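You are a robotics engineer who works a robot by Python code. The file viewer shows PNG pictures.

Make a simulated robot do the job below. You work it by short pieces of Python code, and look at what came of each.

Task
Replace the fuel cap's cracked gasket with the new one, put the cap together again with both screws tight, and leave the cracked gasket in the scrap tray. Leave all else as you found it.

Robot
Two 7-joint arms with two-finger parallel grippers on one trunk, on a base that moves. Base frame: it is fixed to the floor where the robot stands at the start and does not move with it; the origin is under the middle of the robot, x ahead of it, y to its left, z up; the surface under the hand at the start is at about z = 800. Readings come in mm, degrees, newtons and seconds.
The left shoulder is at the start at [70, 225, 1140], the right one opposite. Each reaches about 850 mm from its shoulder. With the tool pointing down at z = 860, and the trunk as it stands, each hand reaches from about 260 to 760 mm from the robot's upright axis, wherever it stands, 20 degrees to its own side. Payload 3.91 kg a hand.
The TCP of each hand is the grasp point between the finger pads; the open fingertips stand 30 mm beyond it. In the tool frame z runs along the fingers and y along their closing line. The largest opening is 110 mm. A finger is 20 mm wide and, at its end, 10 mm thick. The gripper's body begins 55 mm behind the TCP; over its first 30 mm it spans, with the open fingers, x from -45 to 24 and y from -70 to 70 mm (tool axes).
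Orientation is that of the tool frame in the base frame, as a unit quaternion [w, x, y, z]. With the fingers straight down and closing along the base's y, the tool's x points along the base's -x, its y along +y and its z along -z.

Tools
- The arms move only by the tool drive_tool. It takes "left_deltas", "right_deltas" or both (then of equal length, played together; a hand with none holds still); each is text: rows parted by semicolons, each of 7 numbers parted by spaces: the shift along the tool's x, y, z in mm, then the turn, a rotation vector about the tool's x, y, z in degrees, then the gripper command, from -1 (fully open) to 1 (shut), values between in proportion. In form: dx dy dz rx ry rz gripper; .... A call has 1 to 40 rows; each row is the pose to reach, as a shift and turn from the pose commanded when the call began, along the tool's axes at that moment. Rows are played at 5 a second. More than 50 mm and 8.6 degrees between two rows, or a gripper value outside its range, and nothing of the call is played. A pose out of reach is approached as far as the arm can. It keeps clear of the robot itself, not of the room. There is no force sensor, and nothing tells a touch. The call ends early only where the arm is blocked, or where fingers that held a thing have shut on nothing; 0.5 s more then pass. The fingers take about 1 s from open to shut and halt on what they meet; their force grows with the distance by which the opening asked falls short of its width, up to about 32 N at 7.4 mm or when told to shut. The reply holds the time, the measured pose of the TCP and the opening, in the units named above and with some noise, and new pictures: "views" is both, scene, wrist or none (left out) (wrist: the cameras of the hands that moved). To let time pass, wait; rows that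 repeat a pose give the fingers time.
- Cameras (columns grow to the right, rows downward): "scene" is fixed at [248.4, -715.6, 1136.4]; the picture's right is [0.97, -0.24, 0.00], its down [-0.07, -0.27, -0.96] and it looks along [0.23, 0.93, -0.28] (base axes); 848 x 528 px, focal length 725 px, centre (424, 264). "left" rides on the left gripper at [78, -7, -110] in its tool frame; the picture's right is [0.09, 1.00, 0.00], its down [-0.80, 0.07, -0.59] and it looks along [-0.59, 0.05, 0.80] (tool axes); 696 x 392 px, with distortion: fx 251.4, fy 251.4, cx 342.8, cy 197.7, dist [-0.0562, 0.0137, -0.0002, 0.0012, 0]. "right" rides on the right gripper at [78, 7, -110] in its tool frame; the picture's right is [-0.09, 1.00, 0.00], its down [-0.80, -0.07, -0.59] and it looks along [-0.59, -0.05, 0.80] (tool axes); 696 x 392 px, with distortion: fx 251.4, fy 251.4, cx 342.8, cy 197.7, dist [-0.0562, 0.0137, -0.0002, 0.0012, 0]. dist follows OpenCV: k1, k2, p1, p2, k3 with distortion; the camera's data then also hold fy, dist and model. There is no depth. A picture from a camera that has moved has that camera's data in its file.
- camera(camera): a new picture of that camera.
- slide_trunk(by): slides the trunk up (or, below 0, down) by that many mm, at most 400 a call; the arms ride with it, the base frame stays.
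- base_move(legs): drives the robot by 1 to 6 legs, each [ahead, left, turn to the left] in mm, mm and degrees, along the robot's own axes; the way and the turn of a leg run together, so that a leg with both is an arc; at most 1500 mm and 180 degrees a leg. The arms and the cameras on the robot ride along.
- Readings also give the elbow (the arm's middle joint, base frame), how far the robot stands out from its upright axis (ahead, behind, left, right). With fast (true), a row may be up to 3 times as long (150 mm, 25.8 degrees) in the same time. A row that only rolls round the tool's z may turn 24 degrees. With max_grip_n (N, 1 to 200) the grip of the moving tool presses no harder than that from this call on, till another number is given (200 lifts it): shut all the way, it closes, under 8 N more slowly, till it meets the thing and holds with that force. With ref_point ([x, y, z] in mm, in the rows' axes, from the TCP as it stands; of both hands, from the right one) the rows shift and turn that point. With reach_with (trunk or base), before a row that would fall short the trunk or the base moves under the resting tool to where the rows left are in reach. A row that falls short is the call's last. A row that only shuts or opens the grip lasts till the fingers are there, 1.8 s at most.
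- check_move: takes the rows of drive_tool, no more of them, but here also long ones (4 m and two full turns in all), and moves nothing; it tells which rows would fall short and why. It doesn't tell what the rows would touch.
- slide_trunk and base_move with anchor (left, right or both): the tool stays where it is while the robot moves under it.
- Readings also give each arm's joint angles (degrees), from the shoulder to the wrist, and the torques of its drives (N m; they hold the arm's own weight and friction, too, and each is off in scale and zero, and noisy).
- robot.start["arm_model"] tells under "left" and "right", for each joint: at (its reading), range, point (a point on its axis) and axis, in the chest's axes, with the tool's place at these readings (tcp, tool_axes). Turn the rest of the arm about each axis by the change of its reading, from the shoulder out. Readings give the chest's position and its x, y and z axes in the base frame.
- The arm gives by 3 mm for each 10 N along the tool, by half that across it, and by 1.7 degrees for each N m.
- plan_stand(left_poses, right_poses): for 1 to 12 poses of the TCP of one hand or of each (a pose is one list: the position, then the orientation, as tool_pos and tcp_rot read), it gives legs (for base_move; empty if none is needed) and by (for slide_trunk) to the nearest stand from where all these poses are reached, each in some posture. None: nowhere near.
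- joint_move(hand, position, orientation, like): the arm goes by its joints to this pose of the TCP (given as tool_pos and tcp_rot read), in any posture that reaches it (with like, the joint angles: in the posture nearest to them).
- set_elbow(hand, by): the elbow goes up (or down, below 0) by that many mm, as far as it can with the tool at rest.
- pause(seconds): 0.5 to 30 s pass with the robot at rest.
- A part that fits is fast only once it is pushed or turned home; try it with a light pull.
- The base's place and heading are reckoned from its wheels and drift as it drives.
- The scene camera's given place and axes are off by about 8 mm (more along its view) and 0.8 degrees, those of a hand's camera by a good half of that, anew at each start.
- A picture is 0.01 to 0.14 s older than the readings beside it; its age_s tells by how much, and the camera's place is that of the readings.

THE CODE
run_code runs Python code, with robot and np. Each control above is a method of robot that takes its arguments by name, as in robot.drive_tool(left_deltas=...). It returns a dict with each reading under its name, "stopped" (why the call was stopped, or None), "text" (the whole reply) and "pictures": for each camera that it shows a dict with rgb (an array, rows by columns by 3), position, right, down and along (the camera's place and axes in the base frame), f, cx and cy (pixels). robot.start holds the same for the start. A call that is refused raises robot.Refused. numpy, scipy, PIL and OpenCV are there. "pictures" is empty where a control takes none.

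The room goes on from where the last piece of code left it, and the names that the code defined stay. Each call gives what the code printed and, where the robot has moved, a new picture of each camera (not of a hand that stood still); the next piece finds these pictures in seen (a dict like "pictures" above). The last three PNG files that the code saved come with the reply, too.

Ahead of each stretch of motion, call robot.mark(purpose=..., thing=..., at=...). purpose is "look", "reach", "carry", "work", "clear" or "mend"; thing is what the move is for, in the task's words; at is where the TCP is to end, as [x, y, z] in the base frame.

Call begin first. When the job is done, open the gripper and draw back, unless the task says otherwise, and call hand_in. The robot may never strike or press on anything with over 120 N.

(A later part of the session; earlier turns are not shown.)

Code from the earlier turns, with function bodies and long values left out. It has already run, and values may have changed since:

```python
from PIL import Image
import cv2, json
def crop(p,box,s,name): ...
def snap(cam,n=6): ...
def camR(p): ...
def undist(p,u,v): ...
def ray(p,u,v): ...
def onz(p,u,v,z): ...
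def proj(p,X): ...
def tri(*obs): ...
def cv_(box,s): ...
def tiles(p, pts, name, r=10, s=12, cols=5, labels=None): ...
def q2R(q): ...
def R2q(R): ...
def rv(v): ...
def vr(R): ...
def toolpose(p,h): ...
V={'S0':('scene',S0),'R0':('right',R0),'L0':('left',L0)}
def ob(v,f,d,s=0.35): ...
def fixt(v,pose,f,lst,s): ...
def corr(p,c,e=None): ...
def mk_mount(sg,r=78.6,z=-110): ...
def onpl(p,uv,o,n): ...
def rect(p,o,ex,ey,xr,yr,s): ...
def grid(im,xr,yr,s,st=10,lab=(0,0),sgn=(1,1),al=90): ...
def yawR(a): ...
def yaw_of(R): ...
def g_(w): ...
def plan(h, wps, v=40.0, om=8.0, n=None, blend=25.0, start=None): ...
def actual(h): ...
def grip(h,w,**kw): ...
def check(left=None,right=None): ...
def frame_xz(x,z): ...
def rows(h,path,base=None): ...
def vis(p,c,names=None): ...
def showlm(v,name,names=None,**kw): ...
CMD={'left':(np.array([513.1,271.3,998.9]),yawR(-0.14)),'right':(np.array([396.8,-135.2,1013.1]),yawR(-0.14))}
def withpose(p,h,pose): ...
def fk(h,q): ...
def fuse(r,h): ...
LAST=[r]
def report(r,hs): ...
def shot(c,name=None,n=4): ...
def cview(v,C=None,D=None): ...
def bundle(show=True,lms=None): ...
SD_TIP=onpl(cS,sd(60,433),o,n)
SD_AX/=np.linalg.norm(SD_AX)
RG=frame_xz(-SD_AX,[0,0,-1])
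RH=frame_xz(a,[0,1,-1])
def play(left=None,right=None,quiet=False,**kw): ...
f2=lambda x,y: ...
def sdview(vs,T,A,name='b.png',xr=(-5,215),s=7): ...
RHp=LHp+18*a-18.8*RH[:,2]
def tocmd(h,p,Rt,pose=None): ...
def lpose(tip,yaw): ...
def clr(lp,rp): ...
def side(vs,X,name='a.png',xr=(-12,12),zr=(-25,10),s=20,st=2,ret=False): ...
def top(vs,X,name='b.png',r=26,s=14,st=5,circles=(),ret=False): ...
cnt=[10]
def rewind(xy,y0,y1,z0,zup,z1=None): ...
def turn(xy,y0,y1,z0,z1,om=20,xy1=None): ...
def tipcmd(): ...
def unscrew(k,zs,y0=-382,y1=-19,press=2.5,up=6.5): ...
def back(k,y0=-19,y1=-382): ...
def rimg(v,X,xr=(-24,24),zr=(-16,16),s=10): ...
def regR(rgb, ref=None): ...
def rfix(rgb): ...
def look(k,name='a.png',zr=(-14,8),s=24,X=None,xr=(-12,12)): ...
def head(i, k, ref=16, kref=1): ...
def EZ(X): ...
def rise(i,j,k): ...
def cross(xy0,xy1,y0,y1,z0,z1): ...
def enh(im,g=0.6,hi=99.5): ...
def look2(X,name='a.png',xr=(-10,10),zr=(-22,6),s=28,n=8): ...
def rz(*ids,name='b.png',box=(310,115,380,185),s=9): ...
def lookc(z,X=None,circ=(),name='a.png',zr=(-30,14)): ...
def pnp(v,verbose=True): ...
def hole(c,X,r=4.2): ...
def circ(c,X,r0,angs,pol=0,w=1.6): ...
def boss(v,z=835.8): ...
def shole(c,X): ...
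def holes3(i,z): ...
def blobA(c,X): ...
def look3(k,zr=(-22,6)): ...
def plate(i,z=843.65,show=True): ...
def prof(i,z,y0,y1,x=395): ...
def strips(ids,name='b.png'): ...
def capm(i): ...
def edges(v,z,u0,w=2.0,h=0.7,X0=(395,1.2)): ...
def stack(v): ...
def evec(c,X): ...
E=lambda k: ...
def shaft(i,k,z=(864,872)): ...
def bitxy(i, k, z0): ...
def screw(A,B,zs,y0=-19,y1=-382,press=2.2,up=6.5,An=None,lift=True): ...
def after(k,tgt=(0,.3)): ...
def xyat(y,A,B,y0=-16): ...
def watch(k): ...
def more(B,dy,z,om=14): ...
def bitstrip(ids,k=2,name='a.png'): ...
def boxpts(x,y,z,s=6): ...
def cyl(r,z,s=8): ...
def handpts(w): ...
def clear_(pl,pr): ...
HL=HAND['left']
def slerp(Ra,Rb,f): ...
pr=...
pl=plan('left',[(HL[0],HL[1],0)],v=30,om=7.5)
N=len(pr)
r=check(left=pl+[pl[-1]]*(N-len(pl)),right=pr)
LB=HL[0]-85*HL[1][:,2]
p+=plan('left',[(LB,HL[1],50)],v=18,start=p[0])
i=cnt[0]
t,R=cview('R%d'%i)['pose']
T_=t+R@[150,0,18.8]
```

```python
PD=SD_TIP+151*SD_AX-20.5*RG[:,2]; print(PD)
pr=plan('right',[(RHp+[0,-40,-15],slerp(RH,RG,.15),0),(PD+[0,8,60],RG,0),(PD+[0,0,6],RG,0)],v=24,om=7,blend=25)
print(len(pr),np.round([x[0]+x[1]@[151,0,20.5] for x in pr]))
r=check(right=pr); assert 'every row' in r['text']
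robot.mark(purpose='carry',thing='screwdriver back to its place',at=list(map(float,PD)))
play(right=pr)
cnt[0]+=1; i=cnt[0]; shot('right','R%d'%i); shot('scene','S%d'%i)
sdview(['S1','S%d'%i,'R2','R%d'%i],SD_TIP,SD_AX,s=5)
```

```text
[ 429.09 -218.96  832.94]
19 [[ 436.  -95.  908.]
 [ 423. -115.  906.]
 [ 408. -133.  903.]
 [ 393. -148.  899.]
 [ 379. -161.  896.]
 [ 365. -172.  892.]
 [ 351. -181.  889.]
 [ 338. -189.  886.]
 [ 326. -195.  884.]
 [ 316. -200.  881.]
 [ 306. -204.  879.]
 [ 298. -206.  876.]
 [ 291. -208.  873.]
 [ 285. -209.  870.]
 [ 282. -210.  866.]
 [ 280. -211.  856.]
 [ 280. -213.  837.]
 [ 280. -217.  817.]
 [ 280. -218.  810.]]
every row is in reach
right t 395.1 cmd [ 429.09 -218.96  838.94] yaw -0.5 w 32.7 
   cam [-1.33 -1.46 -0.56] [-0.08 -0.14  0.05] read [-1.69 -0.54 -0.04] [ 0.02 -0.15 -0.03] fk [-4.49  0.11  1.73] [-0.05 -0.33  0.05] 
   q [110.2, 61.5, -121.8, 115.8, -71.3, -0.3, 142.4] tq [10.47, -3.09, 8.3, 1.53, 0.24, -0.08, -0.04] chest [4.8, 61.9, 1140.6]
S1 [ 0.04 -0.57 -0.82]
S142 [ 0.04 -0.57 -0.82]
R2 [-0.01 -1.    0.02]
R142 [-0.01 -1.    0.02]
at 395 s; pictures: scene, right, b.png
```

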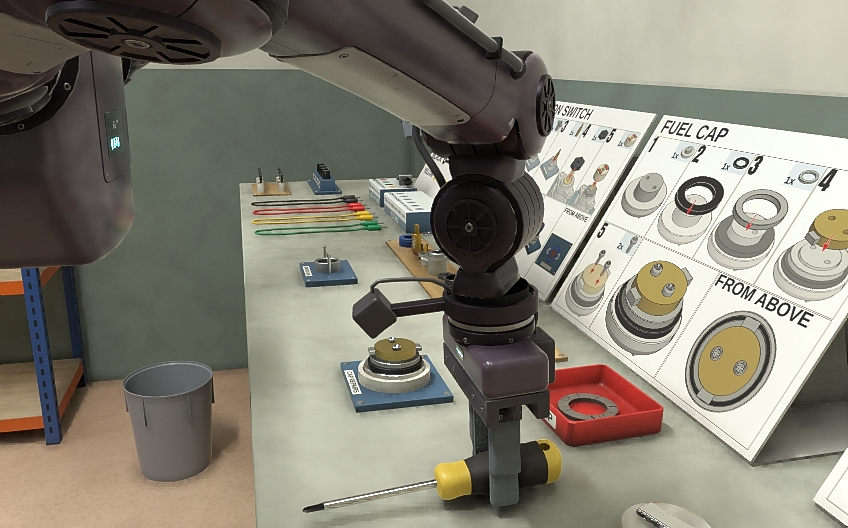

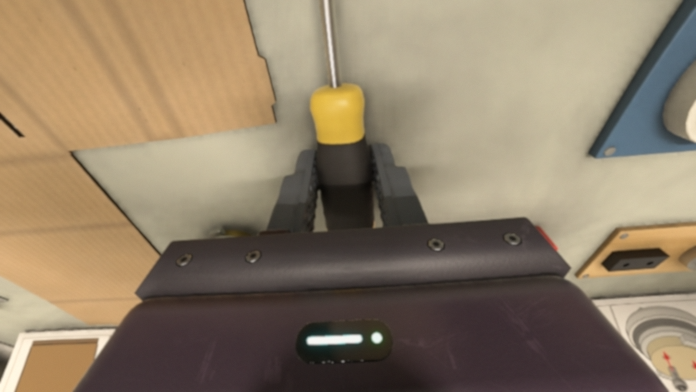

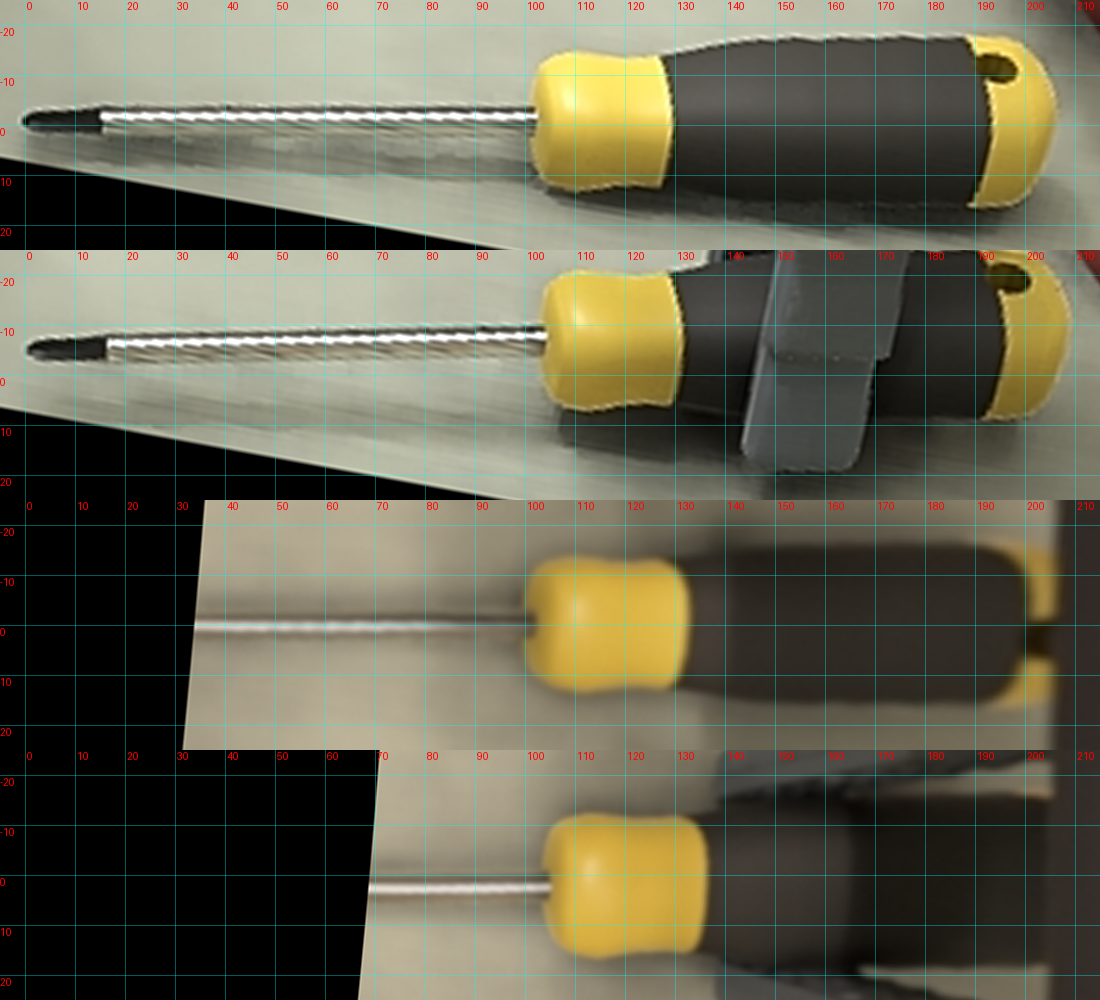

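```python
RG2=rv([0,0.6,0])@RG; PD2=np.array([PD[0]-0.5,PD[1]+0.5,831.0]); print(PD2+RG2@[151,0,18.8],PD2+RG@[151,0,18.8])
robot.mark(purpose='carry',thing='screwdriver back to its place',at=list(map(float,PD2)))
p0=CMD['right'][0]
play(right=[(p0+(PD2-p0)*f,slerp(RG,RG2,f),0) for f in (.35,.75,1)])
cnt[0]+=1; i=cnt[0]; shot('right','R%d'%i); shot('scene','S%d'%i)
sdview(['S1','S%d'%i,'R2','R%d'%i],SD_TIP,SD_AX,s=5)
```

```text
[ 278.65 -217.05  805.15] [ 278.93 -217.05  803.58]
right t 396.0 cmd [ 428.59 -218.46  831.  ] yaw -0.5 w 32.7 
   cam [-0.61 -1.31 -0.81] [ 0.09 -0.15  0.07] read [-0.39 -0.04  1.  ] [ 0.13 -0.18  0.08] fk [-4.03  0.8   1.66] [ 0.08 -0.4   0.06] 
   q [108.9, 60.9, -121.9, 115.0, -70.5, -0.5, 142.2] tq [10.77, -3.53, 8.37, 1.56, 0.24, -0.07, -0.01] chest [4.9, 61.9, 1140.5]
S1 [ 0.04 -0.57 -0.82]
S143 [ 0.04 -0.57 -0.82]
R2 [-0.01 -1.    0.02]
R143 [-0.01 -1.    0.03]
at 396 s; pictures: scene, right, b.png
```

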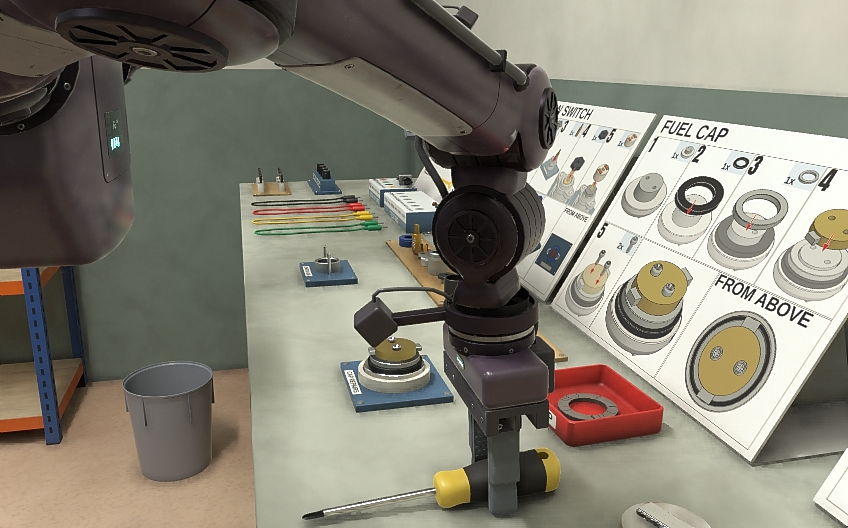

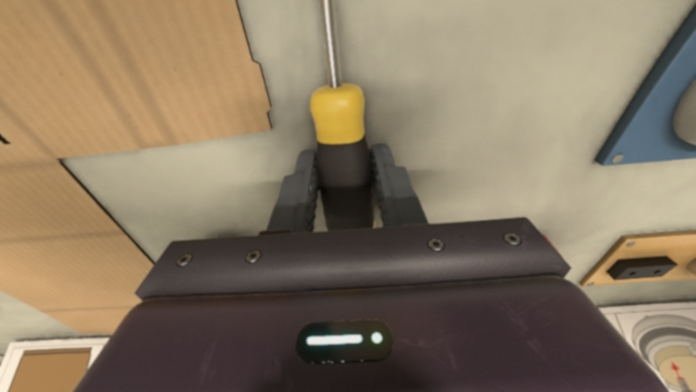

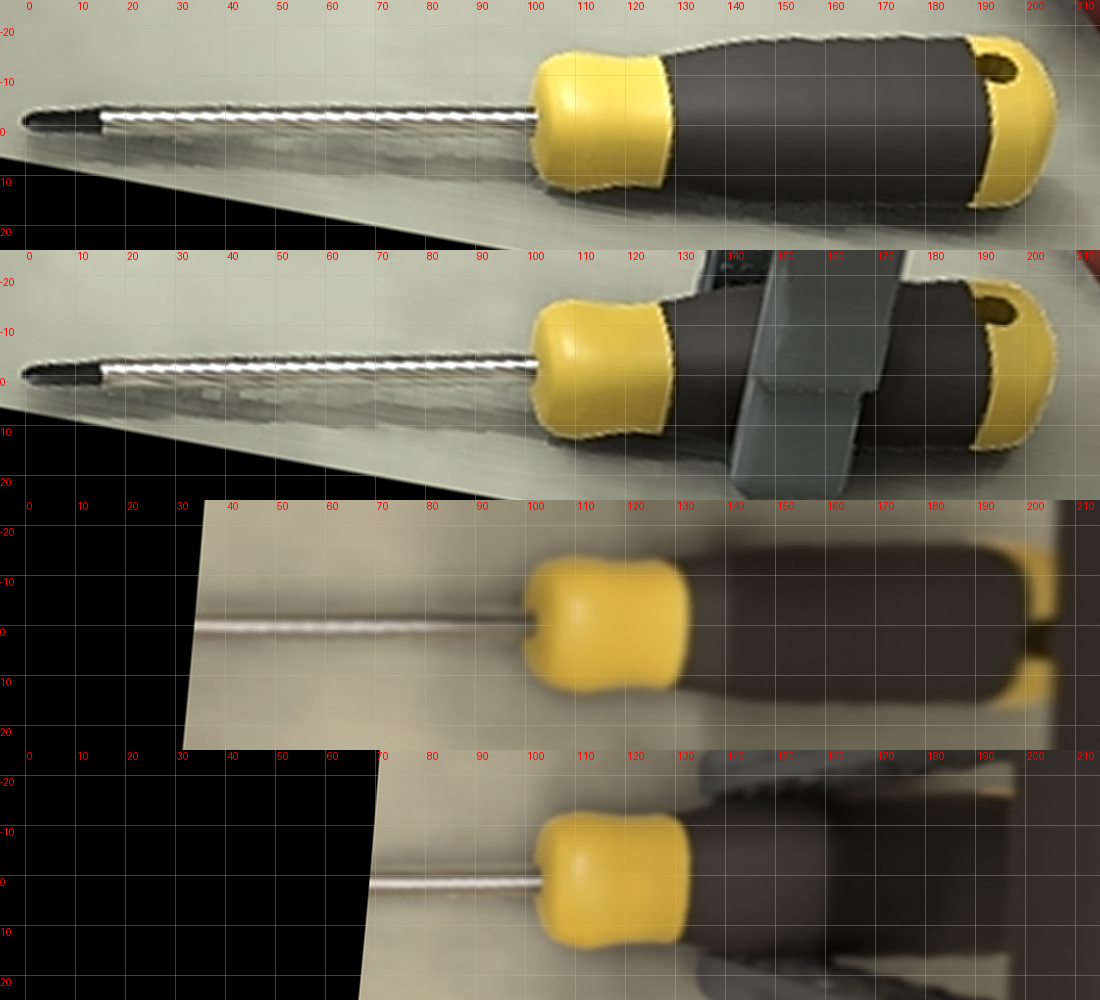

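```python
PD3=PD2+[0,0,-0.6]; PE=np.array([415,-215,1000.])
robot.mark(purpose='clear',thing='screwdriver',at=list(map(float,PE)))
play(right=[(PD3,RG2,0),(PD3,RG2,52)])
pr=plan('right',[(PD3+[0,0,45],RG2,60),(PE,RG2,110)],v=26)
n=len(pr); pl=[(*CMD['left'],50+60*(k+1)/n) for k in range(n)]
play(right=pr,left=pl)
cnt[0]+=1; i=cnt[0]; shot('right','R%d'%i,6); shot('scene','S%d'%i,8); shot('left','L%d'%i,6)
sdview(['S1','S%d'%i],SD_TIP,SD_AX,s=5)
A_=V['S1'][1]['rgb']; B_=V['S%d'%i][1]['rgb']
Image.fromarray(np.hstack([cv2.resize(x[150:528,230:720],None,fx=1.5,fy=1.5,interpolation=cv2.INTER_CUBIC) for x in (A_,B_)])).save('a.png')
Image.fromarray(np.clip(np.abs(A_.astype(int)-B_.astype(int))*3,0,255).astype(np.uint8)).save('c.png')
```

```text
right t 396.9 cmd [ 428.59 -218.46  830.4 ] yaw -0.5 w 51.9 
   cam [-0.68 -1.34  0.03] [ 0.13 -0.11  0.06] read [-0.49 -0.14  1.8 ] [ 0.13 -0.18  0.08] fk [-4.36  1.07  2.42] [ 0.13 -0.33  0.16] 
   q [108.9, 60.9, -121.9, 115.0, -70.5, -0.4, 142.1] tq [10.83, -3.96, 7.9, 0.88, 0.14, 0.09, 0.0] chest [4.8, 62.0, 1140.6]
left t 399.1 cmd [ 438.02   86.93 1093.26] yaw -179.2 w 109.8 
   cam [-0.57  0.98 -1.35] [ 0.04  0.08 -0.08] read [-0.72  1.17 -0.56] [ 0.05  0.15 -0.06] fk [-4.2   1.66  1.83] [ 0.02 -0.13 -0.06] 
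   q [119.6, 51.7, -97.8, 116.0, -47.1, 34.6, -2.6] tq [10.79, -2.03, 7.91, -1.97, 1.08, -0.07, 0.18] chest [4.7, 61.9, 1140.6]
right t 399.1 cmd [ 415. -215. 1000.] yaw -0.5 w 109.8 
   cam [-1.35 -0.92  0.73] [ 0.1  -0.25 -0.05] read [-1.7 -0.3  1.3] [ 0.25 -0.41 -0.03] fk [-5.4   0.24  2.6 ] [ 0.09 -0.54 -0.02] 
   q [144.9, 57.8, -130.2, 120.7, -82.3, 24.5, 145.6] tq [8.8, -7.7, 7.7, -1.73, 0.1, 0.02, -0.02] chest [4.7, 61.9, 1140.6]
S1 [ 0.04 -0.57 -0.82]
S144 [ 0.04 -0.57 -0.82]
at 399 s; pictures: scene, right, left, b.png, a.png, c.png
```

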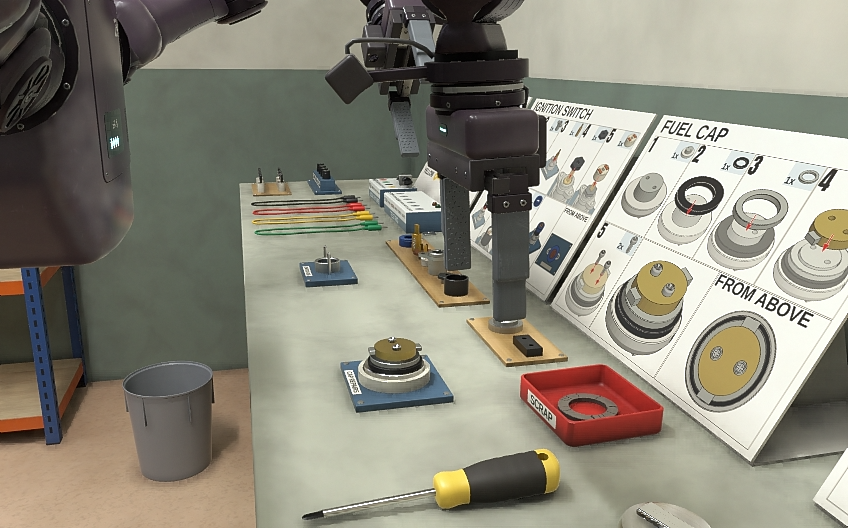

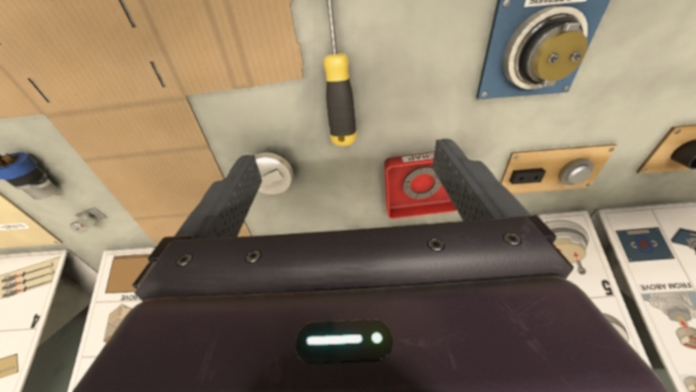

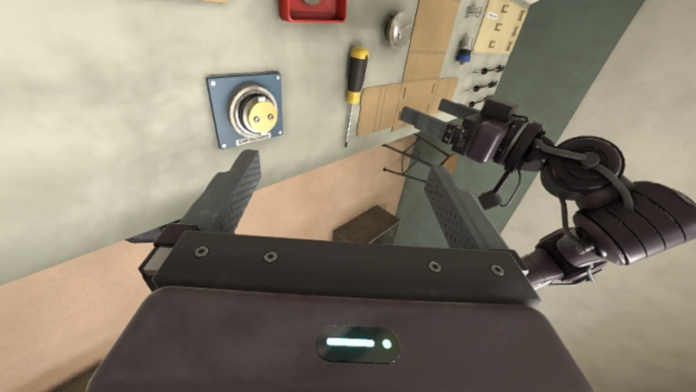

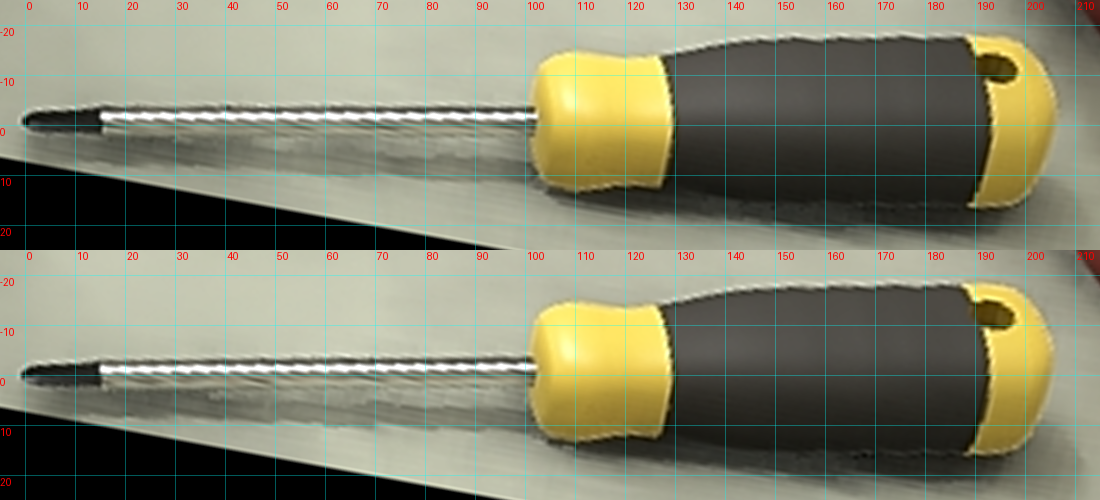

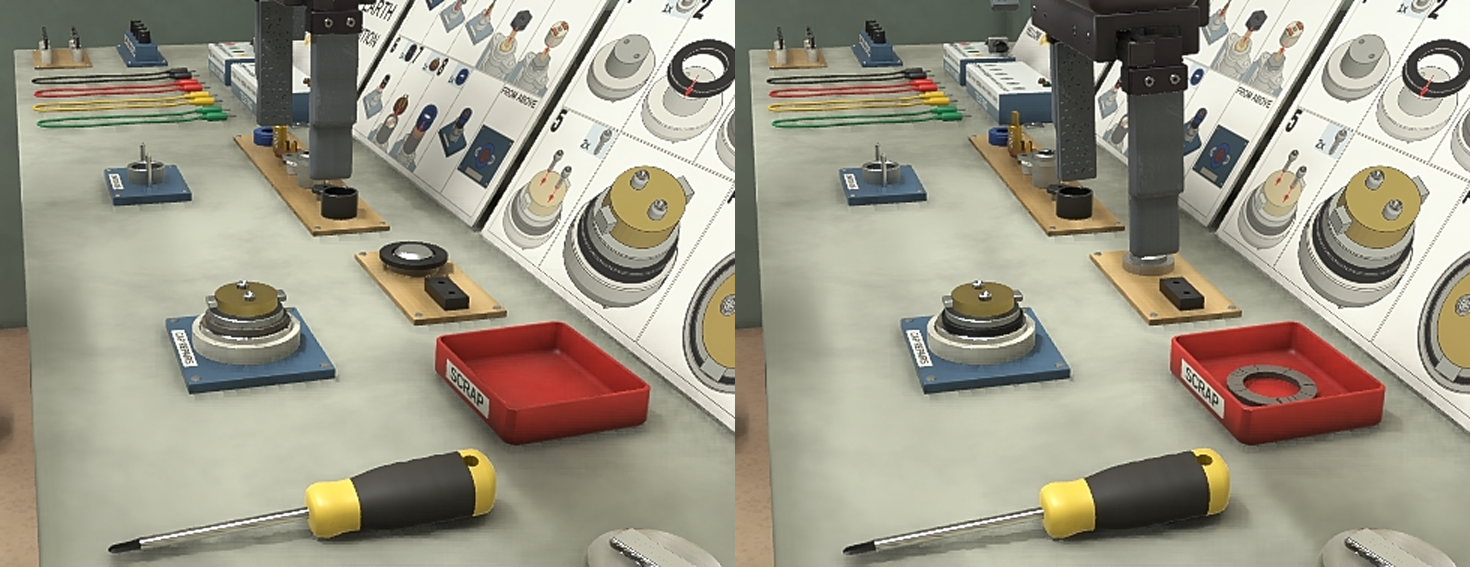

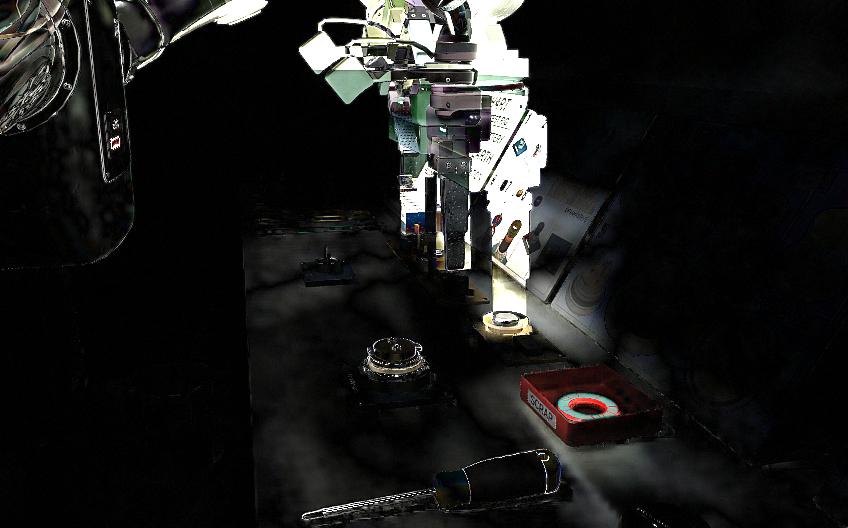

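Request:
hand_in()

```text
Handed in.
```

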